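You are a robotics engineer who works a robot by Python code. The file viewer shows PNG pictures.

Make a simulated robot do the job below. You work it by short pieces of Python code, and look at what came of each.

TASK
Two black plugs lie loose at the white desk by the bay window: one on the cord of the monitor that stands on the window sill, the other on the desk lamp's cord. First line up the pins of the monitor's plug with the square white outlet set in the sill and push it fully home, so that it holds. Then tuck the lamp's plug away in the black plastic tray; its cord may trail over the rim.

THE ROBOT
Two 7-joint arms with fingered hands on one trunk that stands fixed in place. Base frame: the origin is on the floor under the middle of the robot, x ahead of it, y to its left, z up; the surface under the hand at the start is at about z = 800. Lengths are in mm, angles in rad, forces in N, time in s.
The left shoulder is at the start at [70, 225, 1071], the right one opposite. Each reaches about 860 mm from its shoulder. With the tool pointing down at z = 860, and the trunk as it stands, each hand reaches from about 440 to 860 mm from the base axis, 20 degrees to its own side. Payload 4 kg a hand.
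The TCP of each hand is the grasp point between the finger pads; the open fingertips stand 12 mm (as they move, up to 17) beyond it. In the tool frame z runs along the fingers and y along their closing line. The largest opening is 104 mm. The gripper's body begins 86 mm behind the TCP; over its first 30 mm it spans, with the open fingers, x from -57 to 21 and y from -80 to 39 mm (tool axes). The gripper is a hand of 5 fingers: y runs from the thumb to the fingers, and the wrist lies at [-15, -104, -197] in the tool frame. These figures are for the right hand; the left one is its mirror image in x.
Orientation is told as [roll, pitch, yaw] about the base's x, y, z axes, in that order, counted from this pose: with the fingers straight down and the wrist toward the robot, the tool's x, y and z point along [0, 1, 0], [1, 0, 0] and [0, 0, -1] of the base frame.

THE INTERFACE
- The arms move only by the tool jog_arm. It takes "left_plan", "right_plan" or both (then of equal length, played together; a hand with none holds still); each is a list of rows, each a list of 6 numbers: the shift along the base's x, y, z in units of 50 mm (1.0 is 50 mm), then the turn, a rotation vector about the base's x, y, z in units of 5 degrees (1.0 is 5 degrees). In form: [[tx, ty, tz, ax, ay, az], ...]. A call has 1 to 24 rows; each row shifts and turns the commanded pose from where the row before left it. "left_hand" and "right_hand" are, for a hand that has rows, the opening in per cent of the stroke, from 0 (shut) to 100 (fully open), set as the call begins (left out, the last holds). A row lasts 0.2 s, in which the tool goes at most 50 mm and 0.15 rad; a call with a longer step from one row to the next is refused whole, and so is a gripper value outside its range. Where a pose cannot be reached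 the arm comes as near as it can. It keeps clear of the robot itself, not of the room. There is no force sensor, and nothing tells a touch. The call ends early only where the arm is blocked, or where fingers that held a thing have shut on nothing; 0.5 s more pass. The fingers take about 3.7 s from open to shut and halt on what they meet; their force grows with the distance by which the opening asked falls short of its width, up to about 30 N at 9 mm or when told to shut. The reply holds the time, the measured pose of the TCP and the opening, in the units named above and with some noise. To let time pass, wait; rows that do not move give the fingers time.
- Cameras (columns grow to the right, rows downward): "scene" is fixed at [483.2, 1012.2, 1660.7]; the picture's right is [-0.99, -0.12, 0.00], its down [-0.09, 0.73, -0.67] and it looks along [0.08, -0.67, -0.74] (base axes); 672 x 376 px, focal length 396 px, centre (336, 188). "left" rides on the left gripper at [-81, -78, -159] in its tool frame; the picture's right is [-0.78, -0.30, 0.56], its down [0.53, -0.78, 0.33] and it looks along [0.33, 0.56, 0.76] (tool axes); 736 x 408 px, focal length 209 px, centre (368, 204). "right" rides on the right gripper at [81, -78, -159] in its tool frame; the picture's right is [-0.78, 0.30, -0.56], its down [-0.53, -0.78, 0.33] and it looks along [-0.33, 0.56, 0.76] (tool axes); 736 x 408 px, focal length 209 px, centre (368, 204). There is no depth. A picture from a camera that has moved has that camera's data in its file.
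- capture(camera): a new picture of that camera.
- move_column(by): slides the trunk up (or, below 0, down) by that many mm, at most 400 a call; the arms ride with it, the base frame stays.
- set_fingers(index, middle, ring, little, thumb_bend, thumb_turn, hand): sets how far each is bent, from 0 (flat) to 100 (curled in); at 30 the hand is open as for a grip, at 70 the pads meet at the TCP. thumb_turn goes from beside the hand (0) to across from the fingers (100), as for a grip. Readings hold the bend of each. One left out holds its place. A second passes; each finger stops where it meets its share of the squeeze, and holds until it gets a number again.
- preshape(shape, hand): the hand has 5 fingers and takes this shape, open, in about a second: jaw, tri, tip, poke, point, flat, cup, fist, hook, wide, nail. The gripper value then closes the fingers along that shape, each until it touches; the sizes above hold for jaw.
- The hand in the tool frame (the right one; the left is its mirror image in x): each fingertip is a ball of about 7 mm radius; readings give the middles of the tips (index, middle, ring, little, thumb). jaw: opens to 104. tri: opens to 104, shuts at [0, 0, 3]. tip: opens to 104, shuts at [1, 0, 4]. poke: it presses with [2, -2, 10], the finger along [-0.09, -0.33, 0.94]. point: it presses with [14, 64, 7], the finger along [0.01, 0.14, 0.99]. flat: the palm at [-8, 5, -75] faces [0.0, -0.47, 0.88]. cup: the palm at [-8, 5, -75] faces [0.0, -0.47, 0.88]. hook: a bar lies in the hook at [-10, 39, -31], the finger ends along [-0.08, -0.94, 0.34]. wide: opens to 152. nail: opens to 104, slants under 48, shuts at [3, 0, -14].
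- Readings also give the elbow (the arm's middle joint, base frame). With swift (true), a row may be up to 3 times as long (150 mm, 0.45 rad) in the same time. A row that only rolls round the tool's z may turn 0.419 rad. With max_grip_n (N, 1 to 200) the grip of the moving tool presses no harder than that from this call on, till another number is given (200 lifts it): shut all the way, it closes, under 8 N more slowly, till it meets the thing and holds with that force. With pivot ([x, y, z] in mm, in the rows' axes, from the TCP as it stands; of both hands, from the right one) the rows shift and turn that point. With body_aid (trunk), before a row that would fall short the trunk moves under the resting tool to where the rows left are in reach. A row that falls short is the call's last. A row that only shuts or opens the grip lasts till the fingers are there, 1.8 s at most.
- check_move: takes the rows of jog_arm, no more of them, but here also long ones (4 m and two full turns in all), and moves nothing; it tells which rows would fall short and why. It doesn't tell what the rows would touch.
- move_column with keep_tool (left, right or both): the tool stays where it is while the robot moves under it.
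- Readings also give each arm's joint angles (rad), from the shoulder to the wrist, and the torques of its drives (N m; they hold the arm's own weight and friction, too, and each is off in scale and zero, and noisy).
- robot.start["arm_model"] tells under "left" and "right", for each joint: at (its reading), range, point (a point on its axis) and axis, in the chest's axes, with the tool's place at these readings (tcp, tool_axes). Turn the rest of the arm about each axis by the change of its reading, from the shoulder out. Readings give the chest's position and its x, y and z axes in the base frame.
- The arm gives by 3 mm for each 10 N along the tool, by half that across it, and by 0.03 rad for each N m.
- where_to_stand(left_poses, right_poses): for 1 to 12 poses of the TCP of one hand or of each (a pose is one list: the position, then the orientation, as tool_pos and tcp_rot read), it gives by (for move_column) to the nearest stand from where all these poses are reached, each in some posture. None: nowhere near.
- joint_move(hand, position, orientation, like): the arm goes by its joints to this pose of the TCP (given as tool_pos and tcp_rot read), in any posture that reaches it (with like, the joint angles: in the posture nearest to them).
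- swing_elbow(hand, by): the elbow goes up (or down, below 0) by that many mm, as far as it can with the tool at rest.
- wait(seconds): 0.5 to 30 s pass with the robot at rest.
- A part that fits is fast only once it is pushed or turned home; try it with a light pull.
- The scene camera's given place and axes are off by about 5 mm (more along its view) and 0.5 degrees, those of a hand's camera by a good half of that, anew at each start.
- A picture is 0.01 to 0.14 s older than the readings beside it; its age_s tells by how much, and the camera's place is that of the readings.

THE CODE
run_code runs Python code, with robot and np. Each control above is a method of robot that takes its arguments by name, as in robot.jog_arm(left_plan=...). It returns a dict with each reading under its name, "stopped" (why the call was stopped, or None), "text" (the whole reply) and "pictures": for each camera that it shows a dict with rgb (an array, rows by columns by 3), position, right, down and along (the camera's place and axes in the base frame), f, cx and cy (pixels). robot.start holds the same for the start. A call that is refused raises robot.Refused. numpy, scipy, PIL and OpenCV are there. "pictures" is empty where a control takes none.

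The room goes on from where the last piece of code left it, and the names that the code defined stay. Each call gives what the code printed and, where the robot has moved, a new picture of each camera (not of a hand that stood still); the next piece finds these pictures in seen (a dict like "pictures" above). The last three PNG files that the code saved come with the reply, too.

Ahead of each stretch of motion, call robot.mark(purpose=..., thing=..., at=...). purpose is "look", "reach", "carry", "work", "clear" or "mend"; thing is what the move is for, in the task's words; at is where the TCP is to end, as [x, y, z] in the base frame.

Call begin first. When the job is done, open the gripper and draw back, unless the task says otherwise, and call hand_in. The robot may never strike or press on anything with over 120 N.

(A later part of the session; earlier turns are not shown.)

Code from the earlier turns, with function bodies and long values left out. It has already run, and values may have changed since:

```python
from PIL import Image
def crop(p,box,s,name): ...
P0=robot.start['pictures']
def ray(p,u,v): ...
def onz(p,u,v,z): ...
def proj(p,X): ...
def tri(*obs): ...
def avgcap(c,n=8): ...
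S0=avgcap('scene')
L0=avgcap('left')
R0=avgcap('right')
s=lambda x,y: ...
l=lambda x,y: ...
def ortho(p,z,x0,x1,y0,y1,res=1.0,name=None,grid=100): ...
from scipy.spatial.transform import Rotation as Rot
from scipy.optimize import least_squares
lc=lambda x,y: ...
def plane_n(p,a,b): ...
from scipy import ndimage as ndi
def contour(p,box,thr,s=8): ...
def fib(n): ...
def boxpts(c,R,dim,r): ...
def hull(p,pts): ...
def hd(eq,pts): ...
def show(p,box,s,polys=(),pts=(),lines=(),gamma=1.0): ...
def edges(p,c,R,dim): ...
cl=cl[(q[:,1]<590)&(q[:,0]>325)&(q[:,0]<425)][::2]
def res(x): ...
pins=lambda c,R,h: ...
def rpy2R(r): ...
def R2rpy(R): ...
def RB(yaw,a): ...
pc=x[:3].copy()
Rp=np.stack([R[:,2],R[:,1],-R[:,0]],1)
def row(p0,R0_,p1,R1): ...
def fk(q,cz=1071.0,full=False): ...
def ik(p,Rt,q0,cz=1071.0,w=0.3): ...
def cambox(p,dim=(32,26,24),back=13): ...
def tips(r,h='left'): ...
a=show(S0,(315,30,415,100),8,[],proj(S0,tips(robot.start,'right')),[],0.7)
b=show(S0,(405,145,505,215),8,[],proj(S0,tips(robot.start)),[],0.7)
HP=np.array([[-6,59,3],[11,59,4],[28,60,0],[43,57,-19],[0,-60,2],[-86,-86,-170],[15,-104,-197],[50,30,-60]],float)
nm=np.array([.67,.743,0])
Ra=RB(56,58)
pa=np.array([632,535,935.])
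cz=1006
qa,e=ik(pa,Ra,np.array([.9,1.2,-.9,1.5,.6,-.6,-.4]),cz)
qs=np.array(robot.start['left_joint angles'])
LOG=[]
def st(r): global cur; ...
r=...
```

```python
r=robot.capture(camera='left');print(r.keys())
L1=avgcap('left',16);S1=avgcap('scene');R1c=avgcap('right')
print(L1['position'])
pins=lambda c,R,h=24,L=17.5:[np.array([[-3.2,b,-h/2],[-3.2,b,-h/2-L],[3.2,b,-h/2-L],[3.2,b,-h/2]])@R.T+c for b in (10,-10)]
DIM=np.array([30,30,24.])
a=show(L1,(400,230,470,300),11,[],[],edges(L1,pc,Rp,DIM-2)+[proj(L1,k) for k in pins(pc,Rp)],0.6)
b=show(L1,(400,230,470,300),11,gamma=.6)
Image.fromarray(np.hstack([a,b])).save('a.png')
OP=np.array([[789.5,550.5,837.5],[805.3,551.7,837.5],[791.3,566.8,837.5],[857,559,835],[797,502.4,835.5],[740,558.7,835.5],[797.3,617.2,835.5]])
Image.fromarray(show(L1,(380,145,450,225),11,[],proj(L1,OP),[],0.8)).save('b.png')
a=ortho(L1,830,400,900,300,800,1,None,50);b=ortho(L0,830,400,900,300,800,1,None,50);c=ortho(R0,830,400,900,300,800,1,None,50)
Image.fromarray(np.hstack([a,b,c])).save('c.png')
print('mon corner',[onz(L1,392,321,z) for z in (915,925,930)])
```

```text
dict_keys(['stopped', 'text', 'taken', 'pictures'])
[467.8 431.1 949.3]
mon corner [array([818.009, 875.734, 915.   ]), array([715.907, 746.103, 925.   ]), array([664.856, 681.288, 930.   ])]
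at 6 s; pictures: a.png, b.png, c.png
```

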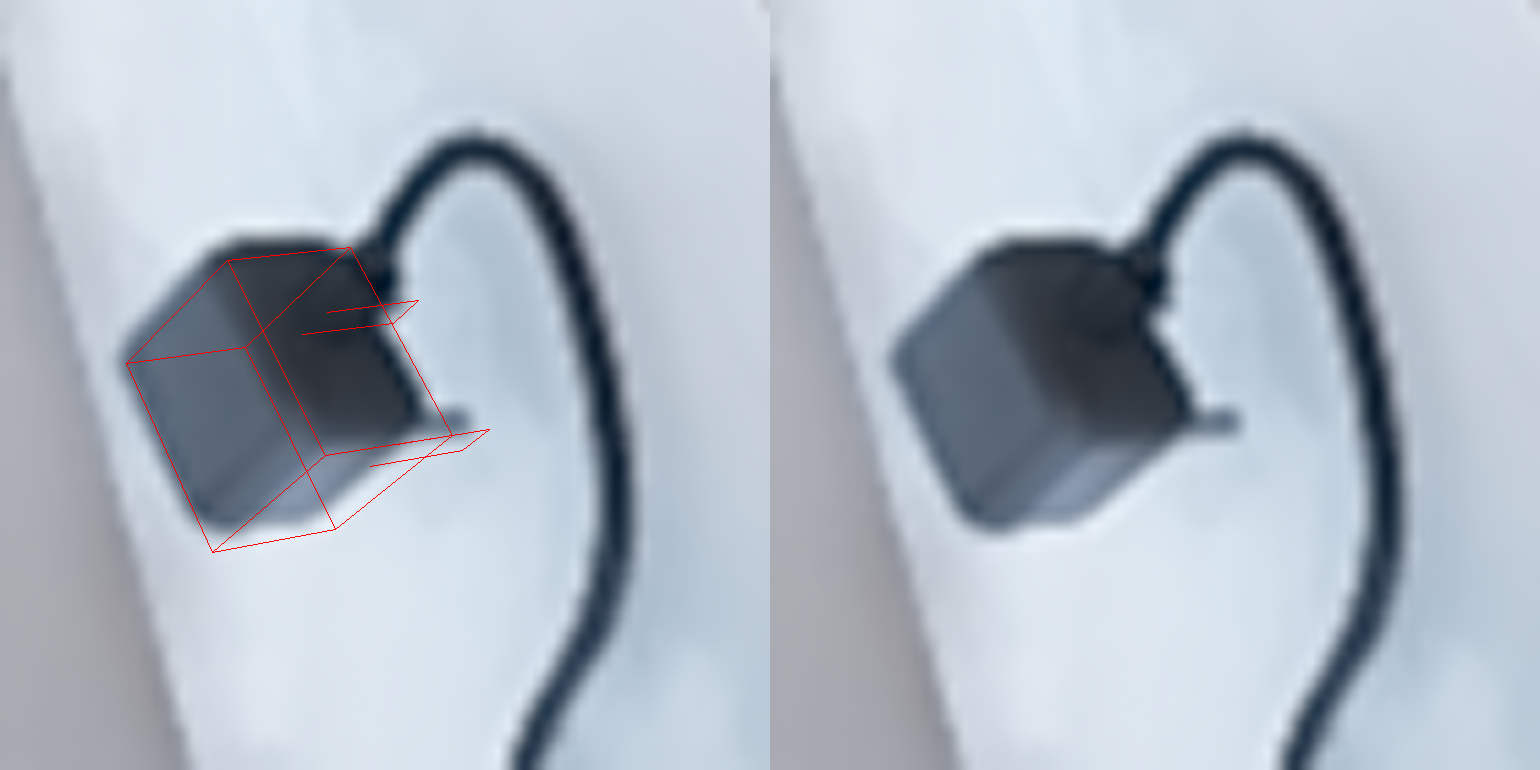

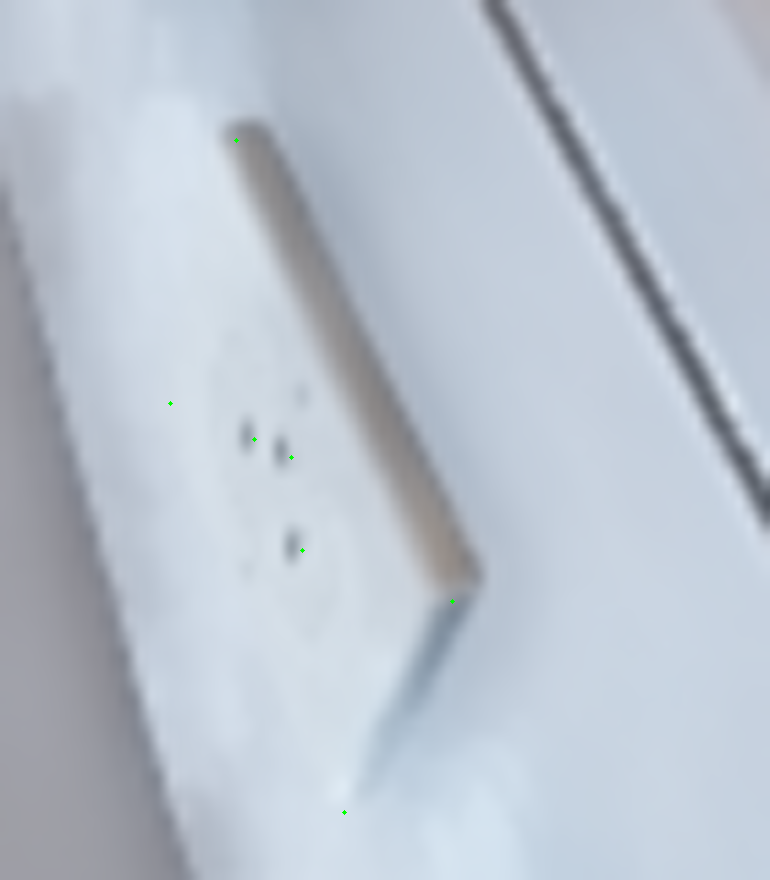

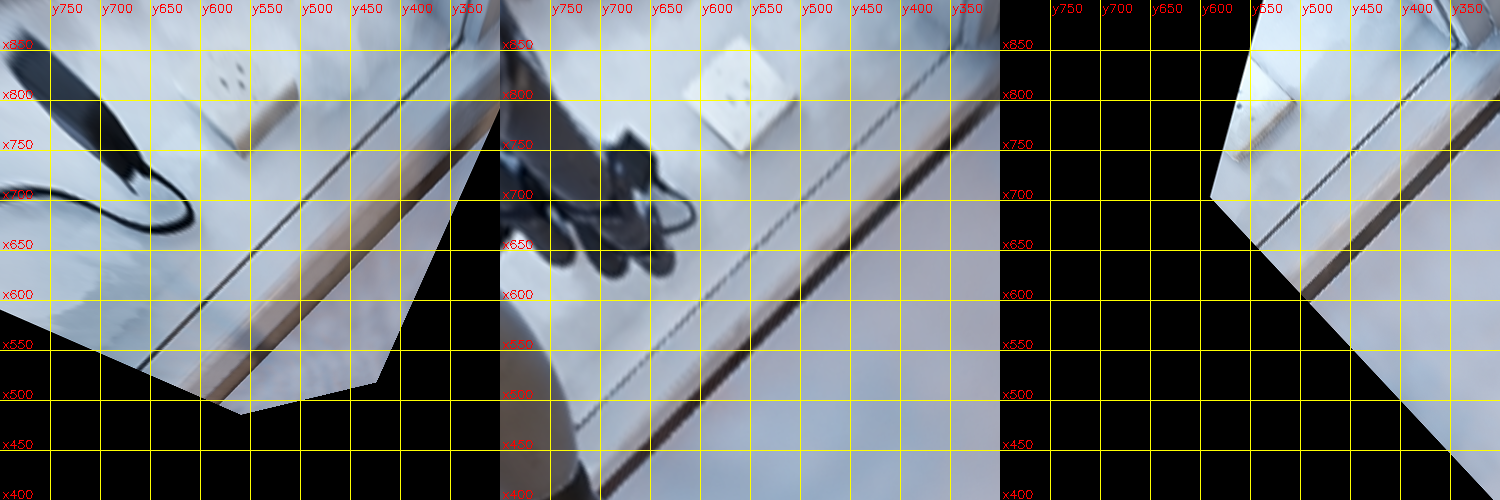

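```python
print(r['text'],r['taken'])
for rr,p in ((robot.start,L0),(cur,L1)):
    Rt=rpy2R(rr['left_tcp_rot']);print((p['position']-rr['left_tool_pos'])@Rt, np.stack([p['right'],p['down'],p['along']])@Rt)
print(L0['position'],P0['left']['position'],seen['left']['position'])
def blob(p,uv,rad=2.5):
    g=np.asarray(p['rgb'],float).mean(2);u,v=uv
    for it in range(4):
        ys,xs=np.mgrid[max(0,int(v)-6):int(v)+7,int(u)-6:int(u)+7];d=np.hypot(xs+.5-u,ys+.5-v);G=g[ys,xs]
        bg=np.median(G[(d>rad)&(d<rad+2)]);w=np.clip(bg-G-2,0,None)*(d<=rad)
        u,v=((xs+.5)*w).sum()/w.sum(),((ys+.5)*w).sum()/w.sum()
    return np.array([u,v])
OBS=[] # (view, name, uv, sigma)
for nm_,uv in (('g',(180+311/6,220+280/6)),('sr',(180+272/6,220+279/6)),('sl',(180+294/6,220+317/6))): OBS.append(('S0',nm_,blob(S0,uv,3),.15))
for nm_,uv in (('g',(300+540/8,100+339/8)),('sr',(300+527/8,100+317/8)),('sl',(300+507/8,100+362/8))): OBS.append(('L0',nm_,blob(L0,uv,1.8),.2))
for nm_,uv in (('g',(380+281/11,145+451/11)),('sr',(380+247/11,145+434/11)),('sl',(380+292/11,145+545/11))): OBS.append(('L1',nm_,blob(L1,uv,1.8),.2))
OBS.append(('R0','g',np.array([379/4,9/4]),.3))
for o in OBS:print(o)
Image.fromarray(np.hstack([show(L1,(355,35,395,75),12),show(L0,(393,68,433,108),12),show(S0,(211,181,251,221),12)])).save('a.png')
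Image.fromarray(np.hstack([show(L1,(372,301,412,341),12,gamma=.6),show(L0,(177,76,217,116),12,gamma=.6),show(S0,(240,170,280,210),12,gamma=.6)])).save('b.png')
Image.fromarray(np.hstack([show(R0,(227,62,267,102),12),show(R1c,(232,38,272,78),12),show(S1,(280,195,340,255),8,[],proj(S1,tips(cur)),gamma=.6)])).save('c.png')
```

```text
taken 
[ -82.84   -79.26  -160.304] [[-0.777 -0.296  0.556]
 [ 0.535 -0.777  0.333]
 [ 0.333  0.556  0.761]]
[ -81.875  -76.563 -159.25 ] [[-0.777 -0.293  0.557]
 [ 0.532 -0.779  0.333]
 [ 0.336  0.555  0.761]]
[ 255.3  429.1 1288.7] [ 255.3  429.1 1288.7] [467.8 431.1 949.3]
('S0', 'g', array([232.004, 266.767]), 0.15)
('S0', 'sr', array([225.26 , 266.565]), 0.15)
('S0', 'sl', array([229.189, 272.551]), 0.15)
('L0', 'g', array([367.536, 142.435]), 0.2)
('L0', 'sr', array([365.838, 139.718]), 0.2)
('L0', 'sl', array([363.501, 145.294]), 0.2)
('L1', 'g', array([405.686, 186.086]), 0.2)
('L1', 'sr', array([402.434, 184.573]), 0.2)
('L1', 'sl', array([406.696, 194.511]), 0.2)
('R0', 'g', array([94.75,  2.25]), 0.3)
at 6 s; pictures: a.png, b.png, c.png
```

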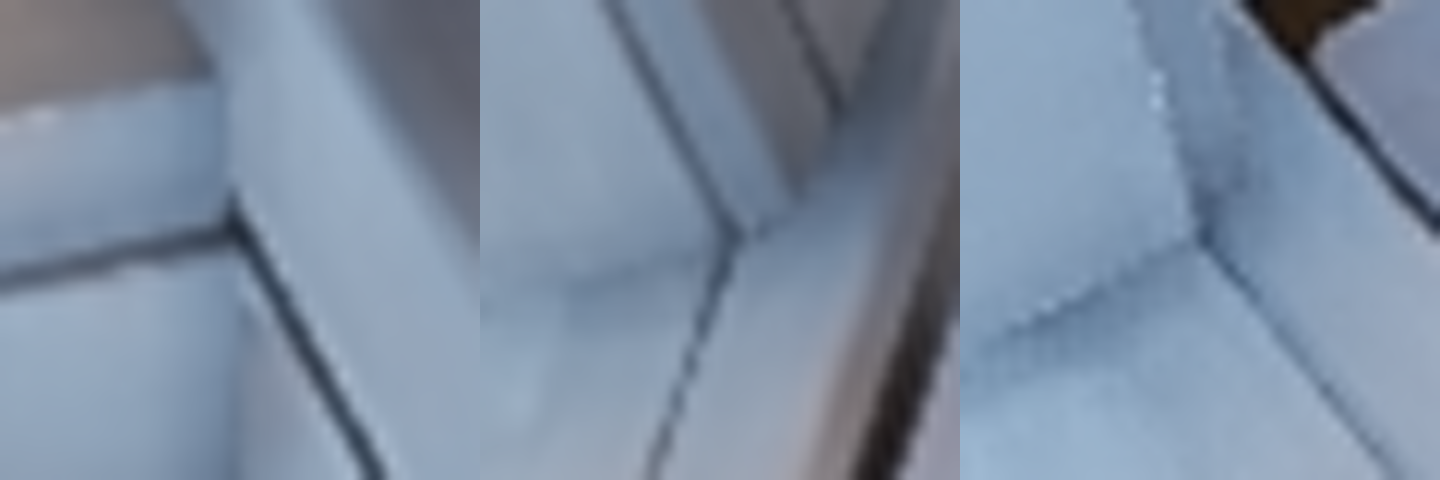

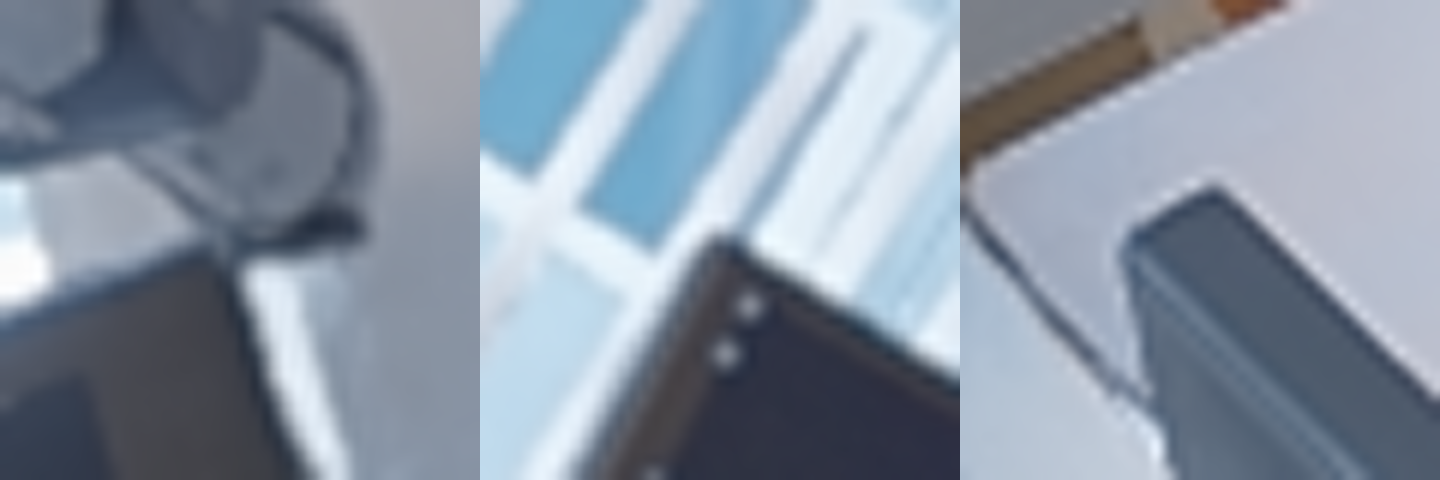

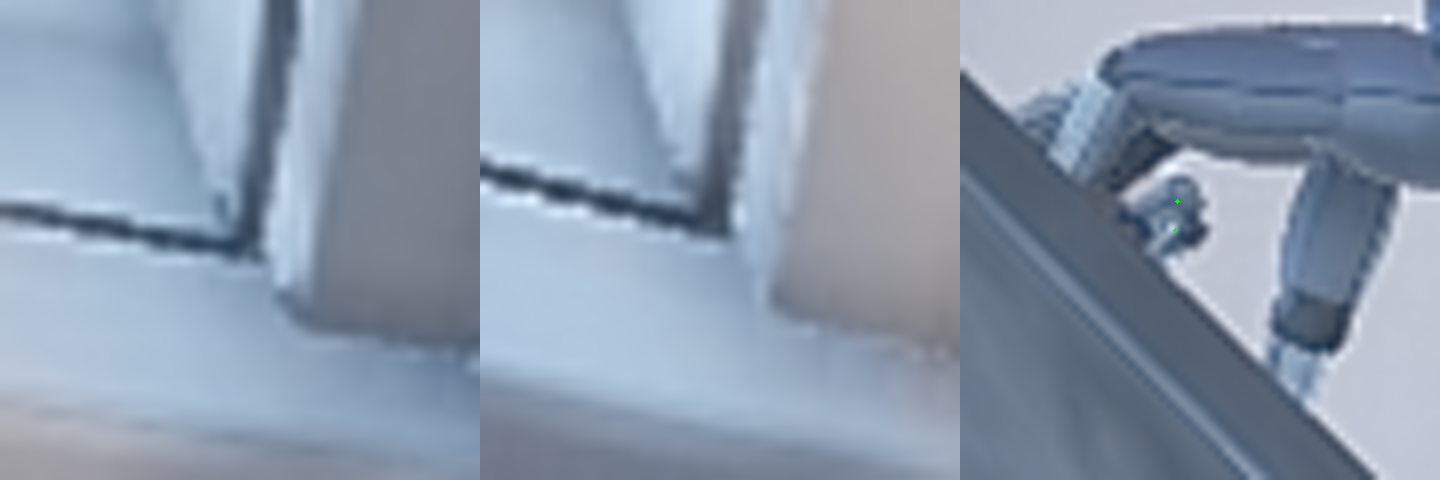

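```python
VIEWS={'S0':(S0,0),'L0':(L0,1),'L1':(L1,1),'R0':(R0,2),'R1':(R1c,2)}
A_=np.array
OBS+= [('L1','c1',A_([355+235/12,35+228/12]),.4),('L0','c1',A_([393+(735-480)/12,68+238/12]),.4),('S0','c1',A_([211+(1203-960)/12,181+238/12]),.5),('R0','c1',A_([227+246/12,62+248/12]),.4),('R1','c1',A_([232+(714-480)/12,38+226/12]),.4),
 ('L0','mt',A_([177+(722-480)/12,76+235/12]),.7),('S0','mt',A_([240+(1215-960)/12,170+183/12]),.7),
 ('S0','t1',A_([357,126.]),.7),('L0','t1',A_([662,24.]),1),('R0','t1',A_([323,293.]),.7),
 ('S0','dk',A_([241,184.]),1),('L0','dk',A_(lc(1018,45)),1),('R0','dk',A_([280,115.5]),1)]
def corr(p,d):
    Rc=np.stack([p['right'],p['down'],p['along']],1);q=dict(p)
    q['position']=p['position']+Rc@d[:3];Rn=Rc@Rot.from_rotvec(np.radians(d[3:6])).as_matrix()
    q['right'],q['down'],q['along']=Rn.T;return q
c1=contour(L1,(405,245,445,285),135);q=(c1-[400,230])*11
c1=c1[~((q[:,0]>325)&(q[:,1]<335))&~((q[:,0]>405)&(q[:,1]>385)&(q[:,1]<450))&(q[:,0]<425)&(q[:,0]>105)][::4]
c1=c1[np.abs(hd(hull(L1,boxpts(pc,Rp,DIM,3))[1],c1))<4]
cs=contour(S0,(238,292,268,322),130);q=(cs-[230,280])*16
m=~((q[:,0]>440)&(q[:,1]<385))&~(q[:,1]>575)&~((q[:,0]>255)&(q[:,0]<310)&(q[:,1]>500))&~((q[:,0]>360)&(q[:,0]<415)&(q[:,1]>540))&(q[:,0]<560)
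cs=cs[m][::4]
SIL=[('S0',cs),('L0',cl[::2]),('L1',c1)]
PRI=np.r_[[4,4,7,.4,.4,.4],[2,2,3,.25,.25,.25]*2]
def E(e): return Rot.from_euler('xyz',e,degrees=True).as_matrix()
def bundle(xp):
    names=sorted({o[1] for o in OBS})
    X0=[tri(*[(VIEWS[o[0]][0],*o[2]) for o in OBS if o[1]==n])[0] for n in names]
    def f(x):
        V={k:corr(p,x[6*i:6*i+6]) for k,(p,i) in VIEWS.items()}
        X=x[28:].reshape(-1,3);y=x[18:28]
        P=boxpts(y[:3],E(y[3:6]),y[6:9],y[9])
        return np.concatenate([x[:18]/PRI]+[(proj(V[o[0]],X[names.index(o[1])])-o[2])/o[3] for o in OBS]+[hd(hull(V[k],P)[1],c)/0.6 for k,c in SIL])
    r=least_squares(f,np.r_[np.zeros(18),xp,np.ravel(X0)],loss='soft_l1',f_scale=1.5)
    sd=np.sqrt(np.diag(np.linalg.inv(r.jac.T@r.jac)))
    print('cost',r.cost,len(r.fun));print(r.x[:18].reshape(3,6));print(sd[:18].reshape(3,6));print('plug',r.x[18:28],sd[18:28])
    LM=dict(zip(names,r.x[28:].reshape(-1,3)))
    for i,n in enumerate(names):print(n,LM[n],sd[28+3*i:31+3*i])
    return r.x[:18].reshape(3,6),r.x[18:28],LM
CC,xp,LM=bundle(np.r_[pc,0,-26.6,60,30,30,24,3])
ims=[]
for k,b,c in (('S0',(235,285,275,325),cs),('L1',(405,243,445,283),c1)):
    p=corr(VIEWS[k][0],CC[VIEWS[k][1]]);ims.append(show(p,b,20,[hull(p,boxpts(xp[:3],E(xp[3:6]),xp[6:9],xp[9]))[0]],c,[proj(p,k) for k in pins(xp[:3],E(xp[3:6]),xp[8])],.6))
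Image.fromarray(np.hstack(ims)).save('a.png')
```

```text
cost 18.461258305206997 288
[[ 0.165  0.041 -3.012  0.072 -0.113  0.083]
 [ 1.104 -1.321 -2.781 -0.005 -0.062  0.106]
 [ 1.702  0.249 -0.631 -0.092  0.522  0.027]]
[[3.114 2.807 4.4   0.173 0.19  0.227]
 [1.556 1.78  1.988 0.157 0.155 0.175]
 [2.082 1.652 2.236 0.19  0.248 0.174]]
plug [710.825 650.757 855.132  -0.299 -29.193  60.522  32.33   30.438  25.052   4.853] [2.347 1.175 1.504 1.272 1.878 1.114 0.932 0.691 0.882 1.206]
c1 [861.782 336.974 827.775] [2.653 1.213 1.438]
dk [862.675 255.126 803.5  ] [4.085 2.057 3.522]
g [792.649 549.438 836.141] [2.547 1.023 1.372]
mt [ 636.537  646.342 1248.343] [2.266 1.68  1.479]
sl [794.475 565.691 836.254] [2.549 1.032 1.396]
sr [808.893 550.797 836.053] [2.586 1.028 1.37 ]
t1 [540.545  -4.509 844.598] [2.668 3.357 4.751]
at 6 s; pictures: a.png
```

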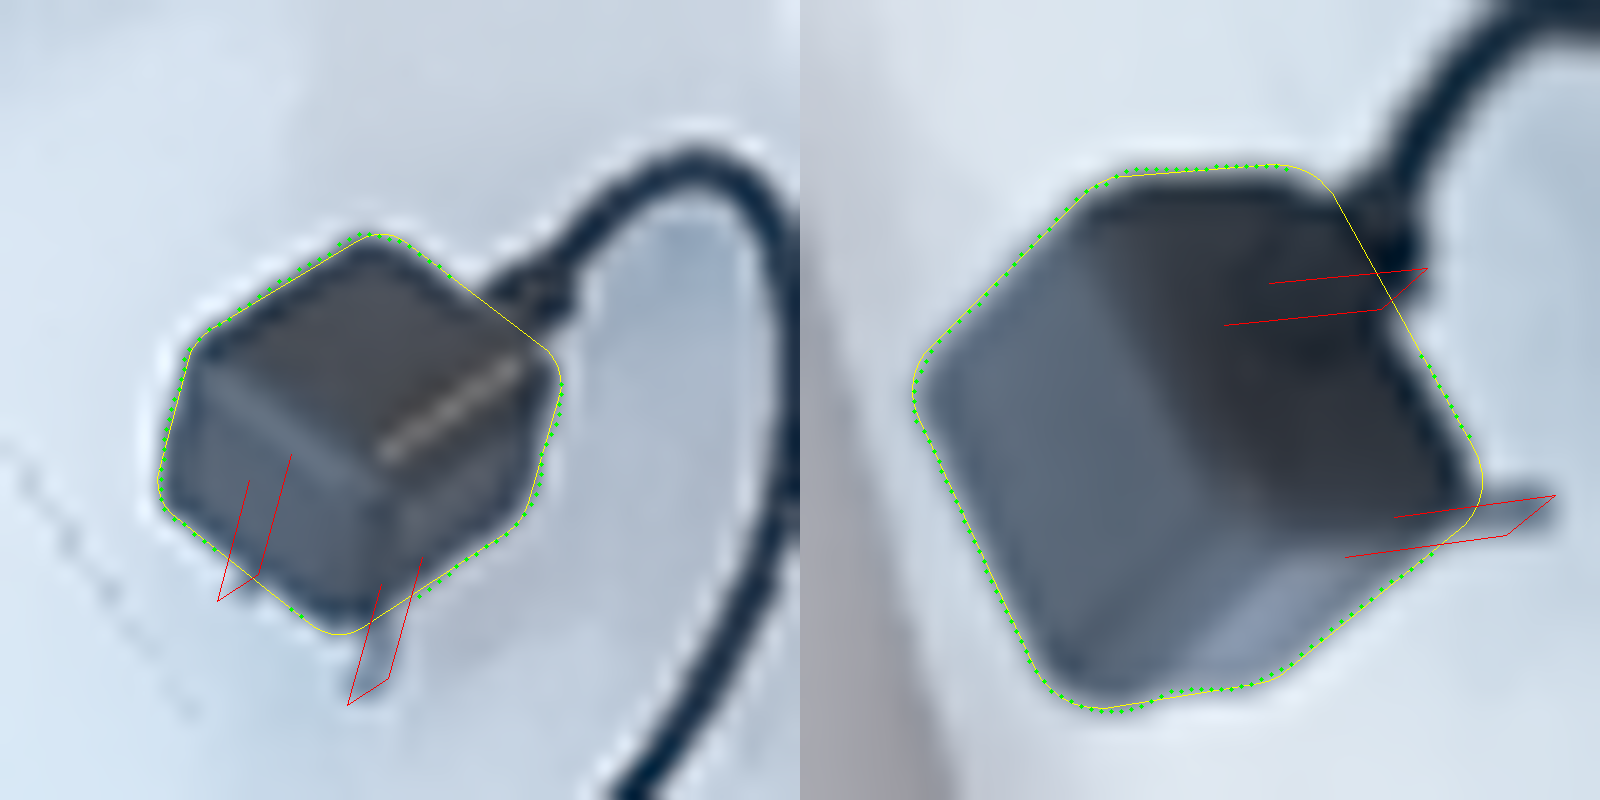

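```python
MO=A_([-81.3,-78.2,-159.3]);MR=A_([[-.777,-.296,.556],[.534,-.777,.333],[.334,.556,.761]]).T
def orth(M): u,_,v=np.linalg.svd(M);return u@v
MR=orth(MR)
def tool(p):
    Rt=orth(np.stack([p['right'],p['down'],p['along']],1))@MR.T;return p['position']-Rt@MO,Rt
def now(): return tool(robot.capture(camera='left')['pictures']['left'])
def seg(pA,RA,pB,RBb,n,ease=True):
    t=np.linspace(0,1,n+1);s=(0.5*t+0.5*(3*t**2-2*t**3)) if ease else t
    r=A_(row(pA,RA,pB,RBb));return [[float(k) for k in r*d] for d in np.diff(s)]
def err(pT,RT_):
    p,Rn=now();print('at',p,'err',p-pT,np.degrees(Rot.from_matrix(Rn@RT_.T).as_rotvec()))
def go(pT,RT_,n,**kw):
    p,Rn=now();r=robot.jog_arm(left_plan=seg(p,Rn,pT,RT_,n),**kw);st(r);err(pT,RT_);return r
err(pa,Ra)
pc=xp[:3].copy();Rp=E(xp[3:6])
Rg=RB(60.5,71);pg=pc+Rp@[-1,0,1]-Rg@[0,0,8]
Uh=A_([np.cos(np.radians(60.5)),np.sin(np.radians(60.5)),0])
pb=pg-40*Uh+[0,0,22]
p,Rn=now();print(pg,pb,row(p,Rn,pb,Rg))
oc=(LM['sl']+LM['sr'])/2
for a in (44,46,48,50):
    R2=RB(45,a);p2=oc+[0,0,35]-R2@[0,0,8]
    print(a,robot.check_move(left_plan=[row(p,Rn,pb,Rg),row(pb,Rg,pg,Rg),row(pg,Rg,p2,R2),[0,0,-.46,0,0,0]])['text'].split('\n')[0])
robot.mark(purpose='reach',thing="the monitor's plug",at=[float(k) for k in pg])
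go(pb,Rg,8,left_hand=56)
```

```text
at [632.164 535.357 934.595] err [ 0.164  0.357 -0.405] [ 0.258 -0.103  0.071]
[706.426 642.991 858.122] [686.729 608.177 880.122] [np.float64(1.091296735054848), np.float64(1.4564005406158163), np.float64(-1.0894578352056397), np.float64(2.1599836676498274), np.float64(-1.3484808240789339), np.float64(0.8808689521218348)]
44 left hand would fall short: row 3, 4 (row 3: the arm is stretched; short by 6.0 mm and 0.017 rad; no clear posture reaches the last pose from here; it does with the tool turned by [0.367, -0.367, 0.0] rad about the base axes; with body_aid the robot looks for a place from which the rows are in reach)
46 every row is in reach
48 every row is in reach
50 every row is in reach
stopped None t 8.3
  left_tool_pos [686.4, 609.0, 880.4]
  left_tcp_rot [1.233, 0.0, -0.516]
  left_finger_gap 58.4
  left_bend [48.0, 47.0, 95.0, 96.0, 48.0, 100.0]
  left_fingertips [[-9.7, 36.0, 4.0], [9.1, 37.3, 4.2], [25.0, -6.8, -54.8], [37.4, -8.5, -60.7], [0.5, -36.9, 2.9]]
  left_joint angles [0.939, 1.15, -0.813, 1.384, 0.386, -0.628, -0.41]
  left_joint torques [12.74, 7.51, 7.78, 2.7, -0.33, 0.62, -0.01]
  left_elbow [196.3, 520.2, 929.7]
  chest position [-0.7, -0.5, 1006.7]
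at [686.366 608.119 881.979] err [-0.363 -0.058  1.857] [-0.284  0.131  0.027]
at 8 s; pictures: scene, left
```

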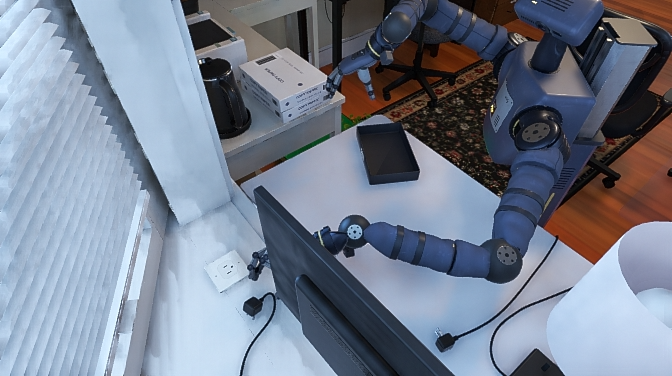

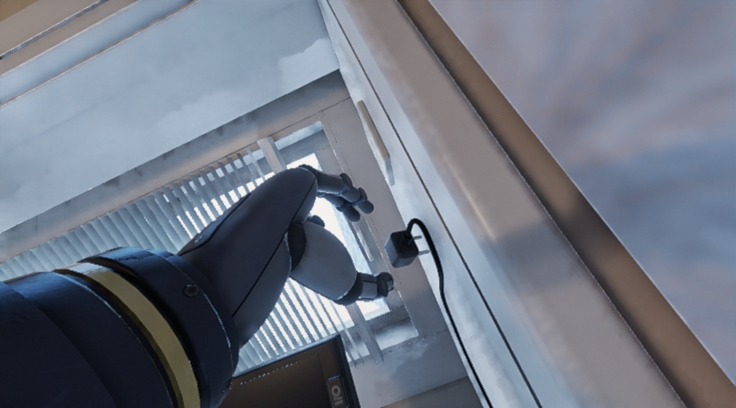

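```python
L2=avgcap('left',16);S2=avgcap('scene',12);print(L2['position'],seen['left']['position'])
FT2=A_([[-9.2,36.2,4],[9,37,4.1],[0.3,-36.9,3]])
p,Rn=tool(L2);T2=FT2@Rn.T+p
Lc=corr(L2,CC[1]);Sc=corr(S2,CC[0])
def plugov(p,xp): return dict(polys=[hull(p,boxpts(xp[:3],E(xp[3:6]),xp[6:9],xp[9]))[0]],lines=[proj(p,k) for k in pins(xp[:3],E(xp[3:6]),xp[8])])
Image.fromarray(show(Lc,(325,175,455,310),8,pts=proj(Lc,T2),gamma=.6,**plugov(Lc,xp))).save('a.png')
Image.fromarray(show(Lc,(378,212,438,274),16,gamma=.55)).save('b.png')
Image.fromarray(show(Sc,(230,240,290,325),12,pts=proj(Sc,T2),gamma=.6)).save('c.png')
```

```text
[531.1 492.3 857.9] [531.1 492.3 857.9]
at 8 s; pictures: a.png, b.png, c.png
```

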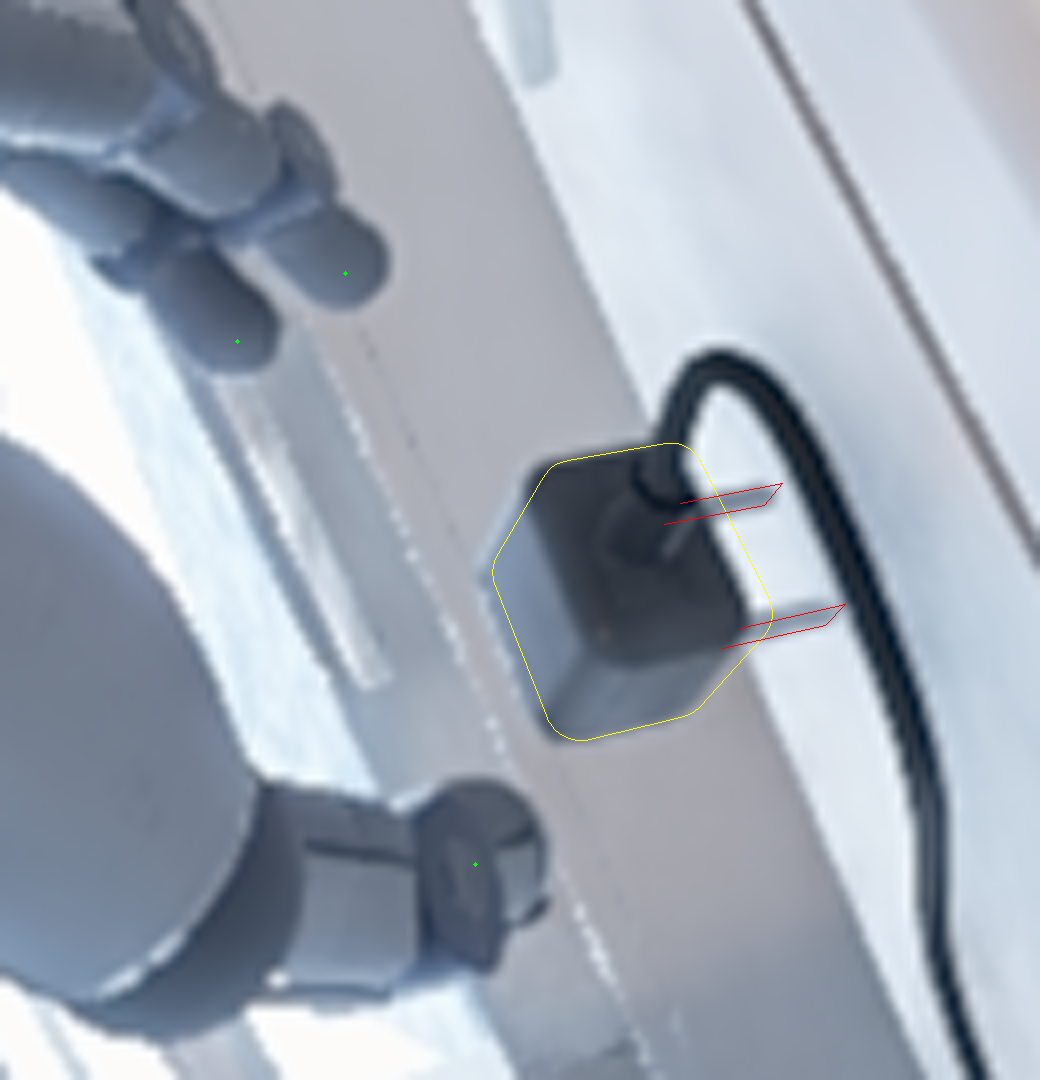

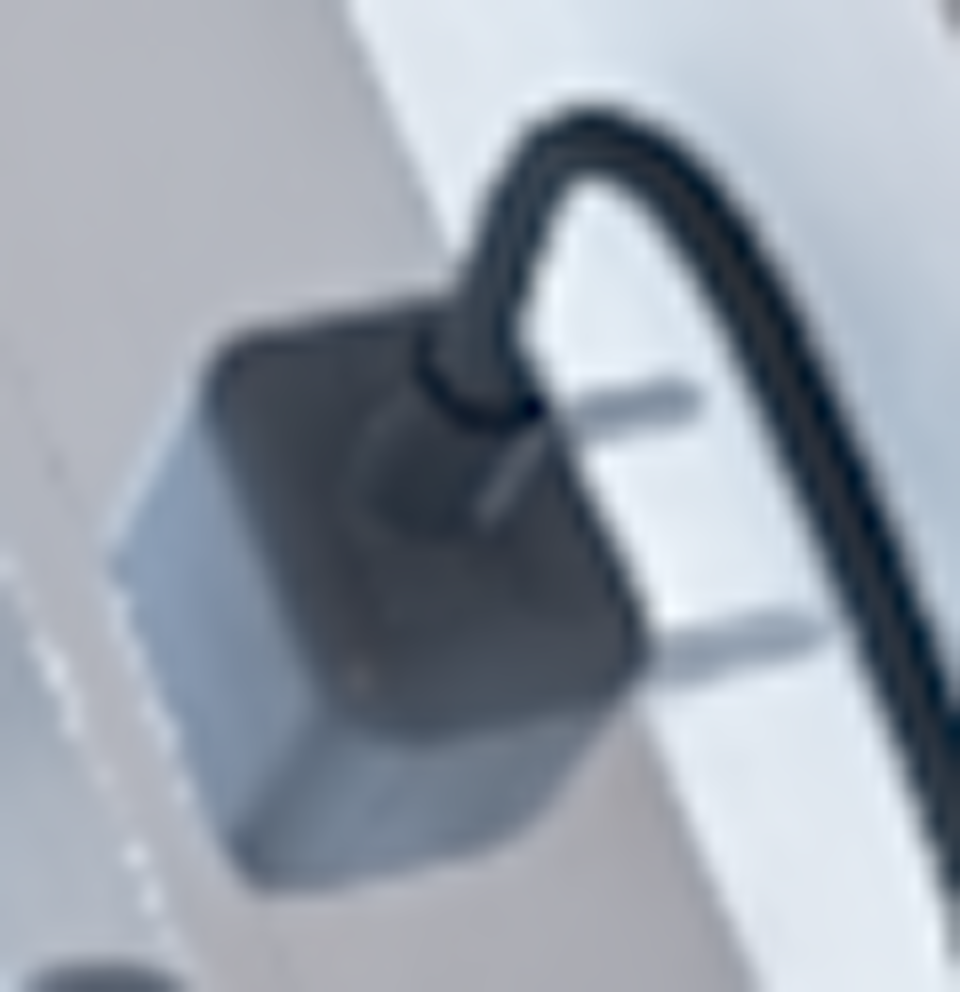

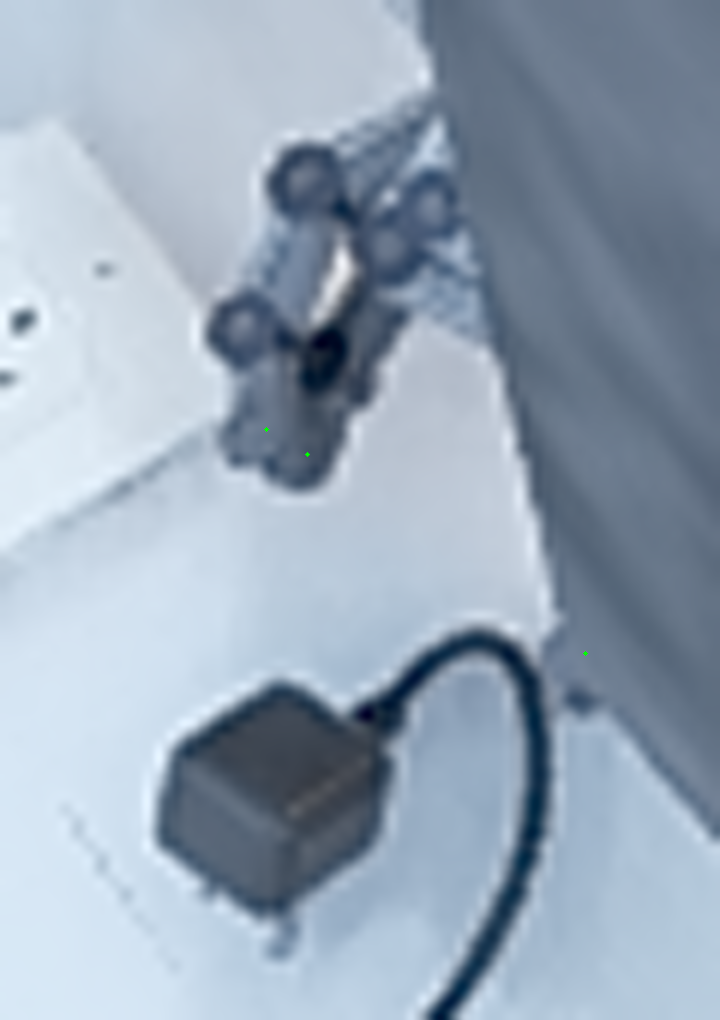

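```python
VIEWS['L2']=(L2,1);VIEWS['S2']=(S2,0)
c2=A_([(250,333),(300,322),(350,310),(400,300),(440,293),(540,370),(580,465),(610,535),(640,600),(655,650),(620,715),(590,755),(560,795),(530,832),(480,858),(420,875),(360,888),(280,895),(245,882),(215,830),(180,745),(145,660),(115,590),(130,520),(160,462),(190,405),(215,360)])/16+[378,212]
def snap(p,c,xp,rng=1.5):
    g=np.asarray(p['rgb'],float).mean(2);eq=hull(p,boxpts(xp[:3],E(xp[3:6]),xp[6:9],xp[9]))[1];out=[]
    for q in c:
        n=eq[np.argmax(eq[:,:2]@q+eq[:,2]),:2];t=np.arange(-rng,rng+.01,.1);P=q+t[:,None]*n
        v=lambda P:ndi.map_coordinates(g,[P[:,1]-.5,P[:,0]-.5],order=3)
        gr=v(P+.6*n)-v(P-.6*n);out.append(P[np.argmax(gr)])
    return A_(out)
SIL=[('S0',snap(corr(S0,CC[0]),cs[::3],xp)),('L0',snap(corr(L0,CC[1]),cl[::6],xp)),('L1',snap(corr(L1,CC[1]),c1[::4],xp)),('L2',c2)]
KN=[('L2',T2[0],A_([344,264])/8+[325,175],1.0),('L2',T2[1],A_([235,329])/8+[325,175],1.0),('S2',T2[0],A_([300,458])/12+[230,240],.6),('S2',T2[1],A_([252,437])/12+[230,240],.8)]
PIN=[('L2',-1,A_([703,397])/16+[378,212]),('L2',1,A_([830,625])/16+[378,212]),('L1',1,A_([(1555-800),505])/20+[405,243]),('S0',1,A_([362,700])/20+[235,285]),('S0',-1,A_([245,603])/20+[235,285])]
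PAX=[('L2',-1,A_([580,420])/16+[378,212]),('L2',1,A_([670,662])/16+[378,212])]
def pd(a,b,q): d=(b-a)/np.linalg.norm(b-a);return (q-a)@A_([-d[1],d[0]])
def bundle(xp):
    names=sorted({o[1] for o in OBS})
    X0=[tri(*[(VIEWS[o[0]][0],*o[2]) for o in OBS if o[1]==n])[0] for n in names]
    def f(x):
        V={k:corr(p,x[6*i:6*i+6]) for k,(p,i) in VIEWS.items()}
        X=x[31:].reshape(-1,3);y=x[18:31];Ry=E(y[3:6])
        P=boxpts(y[:3],Ry,y[6:9],y[9]);pt=lambda s,w:y[:3]+Ry@[y[12],s*y[10],-w]
        return np.concatenate([x[:18]/PRI,[y[12]/1.]]+[(proj(V[o[0]],X[names.index(o[1])])-o[2])/o[3] for o in OBS]+[hd(hull(V[k],P)[1],c)/0.45 for k,c in SIL]
          +[(proj(V[k],T)-uv)/s for k,T,uv,s in KN]+[(proj(V[k],pt(s,y[11]))-uv)/.4 for k,s,uv in PIN]+[[pd(proj(V[k],pt(s,10)),proj(V[k],pt(s,30)),uv)/.25] for k,s,uv in PAX])
    r=least_squares(f,np.r_[np.zeros(18),xp,np.ravel(X0)],loss='soft_l1',f_scale=1.5)
    sd=np.sqrt(np.diag(np.linalg.inv(r.jac.T@r.jac)))
    print('cost',r.cost,len(r.fun));print(r.x[:18].reshape(3,6));print(sd[:18].reshape(3,6));print('plug',r.x[18:31],sd[18:31])
    LM=dict(zip(names,r.x[31:].reshape(-1,3)))
    for i,n in enumerate(names):print(n,LM[n],sd[31+3*i:34+3*i])
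    return r.x[:18].reshape(3,6),r.x[18:31],LM
CC,xp,LM=bundle(np.r_[xp[:10],10,29,0])
def pinl(xp): return [A_([[xp[12],s*xp[10],-xp[8]/2],[xp[12],s*xp[10],-xp[11]]])@E(xp[3:6]).T+xp[:3] for s in (1,-1)]
def plugov(p,xp): return dict(polys=[hull(p,boxpts(xp[:3],E(xp[3:6]),xp[6:9],xp[9]))[0]],lines=[proj(p,k) for k in pinl(xp)])
ims=[]
for (k,c),b in zip([SIL[0],SIL[2],SIL[3]],((235,285,275,325),(405,243,445,283),(380,222,430,272))):
    p=corr(VIEWS[k][0],CC[VIEWS[k][1]]);ims.append(show(p,b,600//(b[2]-b[0]),pts=c,gamma=.6,**plugov(p,xp)))
Image.fromarray(np.hstack(ims)).save('a.png');print(pinl(xp))
Cv=lambda k:corr(VIEWS[k][0],CC[VIEWS[k][1]])
# desk's far edge as the meeting of planes from two views
def line3(k1,a1,b1,k2,uv):
    o,n=plane_n(Cv(k1),a1,b1);o2,d=ray(Cv(k2),*uv);return o2+d*((o-o2)@n)/(d@n)
for uv in ((470,52),(600,218),(720,372)):
    X=line3('L0',lc(1000,105),lc(690,1030),'L2',uv);print('desk edge',X,(X[0]+X[1])/2**.5)
print('mon corner',tri((Cv('L2'),340,335),(Cv('L1'),390.5,322)))
```

```text
cost 19.99792332470258 177
[[-0.076 -2.072  8.363 -0.116 -0.126 -0.055]
 [ 2.155  0.507 -0.374  0.08  -0.29   0.418]
 [ 0.44  -0.195 -0.48  -0.066  0.294 -0.026]]
[[3.004 2.748 3.545 0.178 0.183 0.216]
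 [0.825 0.728 0.986 0.076 0.111 0.14 ]
 [1.712 1.59  1.836 0.183 0.197 0.161]]
plug [708.535 649.442 858.045  -0.474 -28.233  61.286  32.632  30.99   24.455   6.013   9.416  31.81   -0.382] [0.83  0.751 0.678 0.731 1.285 1.114 0.815 0.595 0.743 0.958 0.188 0.461 0.666]
c1 [859.421 339.635 827.865] [1.505 0.695 1.054]
dk [859.794 257.874 803.436] [3.295 1.767 3.349]
g [789.069 549.845 838.408] [1.012 0.577 0.7  ]
mt [ 635.175  645.176 1247.279] [1.698 1.398 1.114]
sl [790.906 565.845 838.578] [1.003 0.607 0.711]
sr [805.169 551.158 838.279] [1.042 0.59  0.704]
t1 [541.183  -4.5   837.522] [1.977 3.245 4.511]
[array([[703.001, 658.727, 847.023],
       [707.593, 666.773, 829.772]]), array([[719.481, 649.615, 847.161],
       [724.074, 657.661, 829.909]])]
desk edge [614.602 496.735 806.817] 785.8338787505636
desk edge [568.408 542.145 807.718] 785.2792847695638
desk edge [544.192 565.787 808.372] 784.8735435280473
mon corner (array([643.099, 653.74 , 934.461]), [array([0.3, 0.8]), array([-0.3, -0.6])])
at 8 s; pictures: a.png
```

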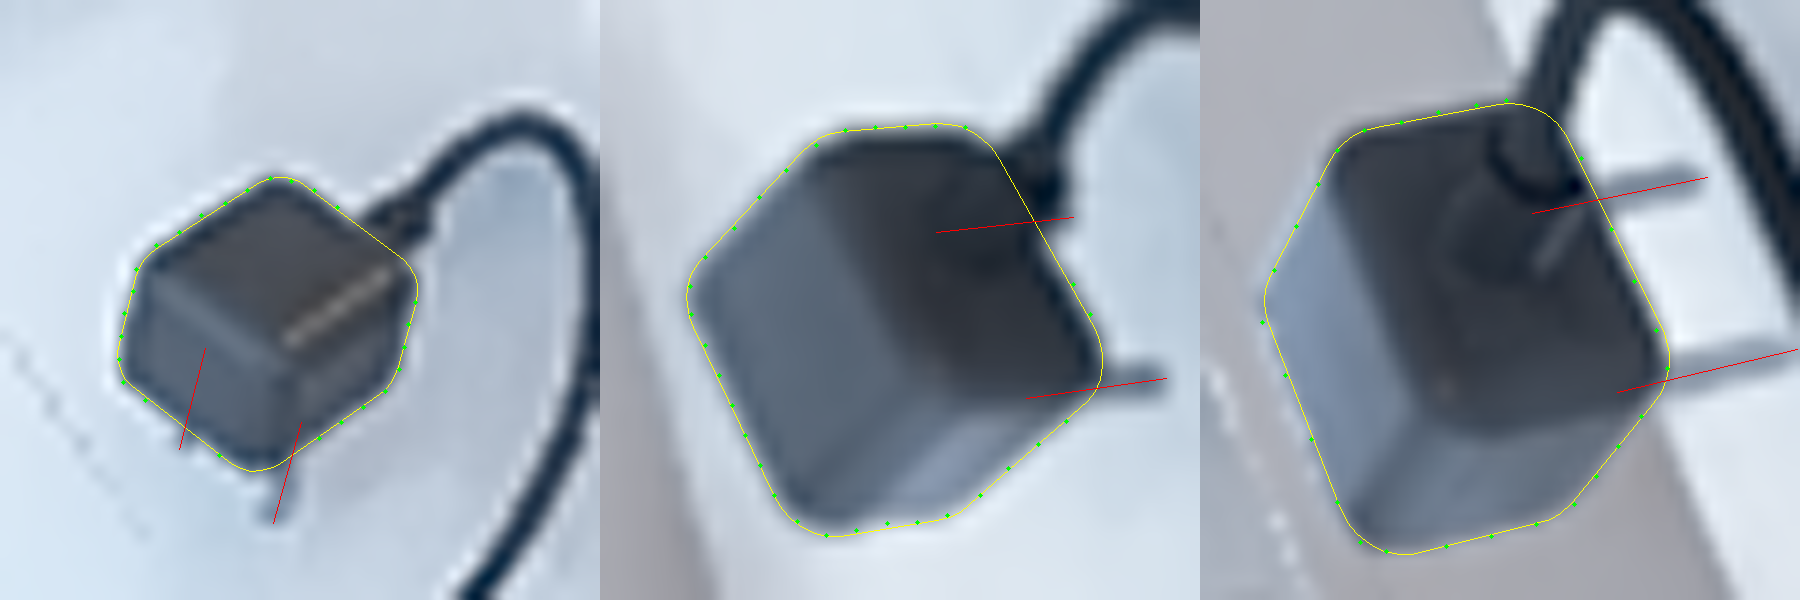

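```python
pc=xp[:3].copy();Rp=E(xp[3:6]);xp0=xp.copy()
Rg=RB(61,71);pg=pc+Rp@[-1.2,0,0]-Rg@[0,0,3.8]
print(pg)
robot.mark(purpose='reach',thing="the monitor's plug",at=[float(k) for k in pg])
go(pg,Rg,5,left_hand=46)
L3=avgcap('left',12);S3=avgcap('scene',12)
p,Rn=tool(L3);T3=A_(cur['left_fingertips'])[[0,1,4]]@Rn.T+p;print((T3-pc)@Rp)
Lc=corr(L3,CC[1]);Sc=corr(S3,CC[0])
Image.fromarray(show(Lc,(335,185,435,295),9,pts=proj(Lc,T3),gamma=.6,**plugov(Lc,xp))).save('a.png')
Image.fromarray(show(Sc,(215,260,295,340),12,pts=proj(Sc,T3),gamma=.6,**plugov(Sc,xp))).save('b.png')
```

```text
[706.286 645.372 858.715]
stopped None t 9.7
  left_tool_pos [706.9, 643.9, 856.9]
  left_tcp_rot [1.238, -0.001, -0.509]
  left_finger_gap 47.5
  left_bend [51.0, 52.0, 95.0, 96.0, 52.0, 100.0]
  left_fingertips [[-8.6, 30.5, 3.8], [9.2, 30.8, 4.6], [25.0, -6.8, -54.8], [36.1, -8.3, -62.3], [0.0, -31.7, 3.1]]
  left_joint angles [0.979, 1.077, -0.845, 1.155, 0.428, -0.48, -0.508]
  left_joint torques [12.86, 7.26, 7.26, 2.62, -0.3, 0.79, 0.03]
  left_elbow [216.6, 507.7, 923.6]
  chest position [-0.7, -0.3, 1006.7]
at [706.72  644.093 858.234] err [ 0.434 -1.279 -0.481] [ 0.177 -0.024 -0.335]
[[ -8.828 -31.425  -5.977]
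 [  4.746 -31.91    5.56 ]
 [ -2.381  30.686   0.651]]
at 10 s; pictures: scene, left, a.png, b.png
```

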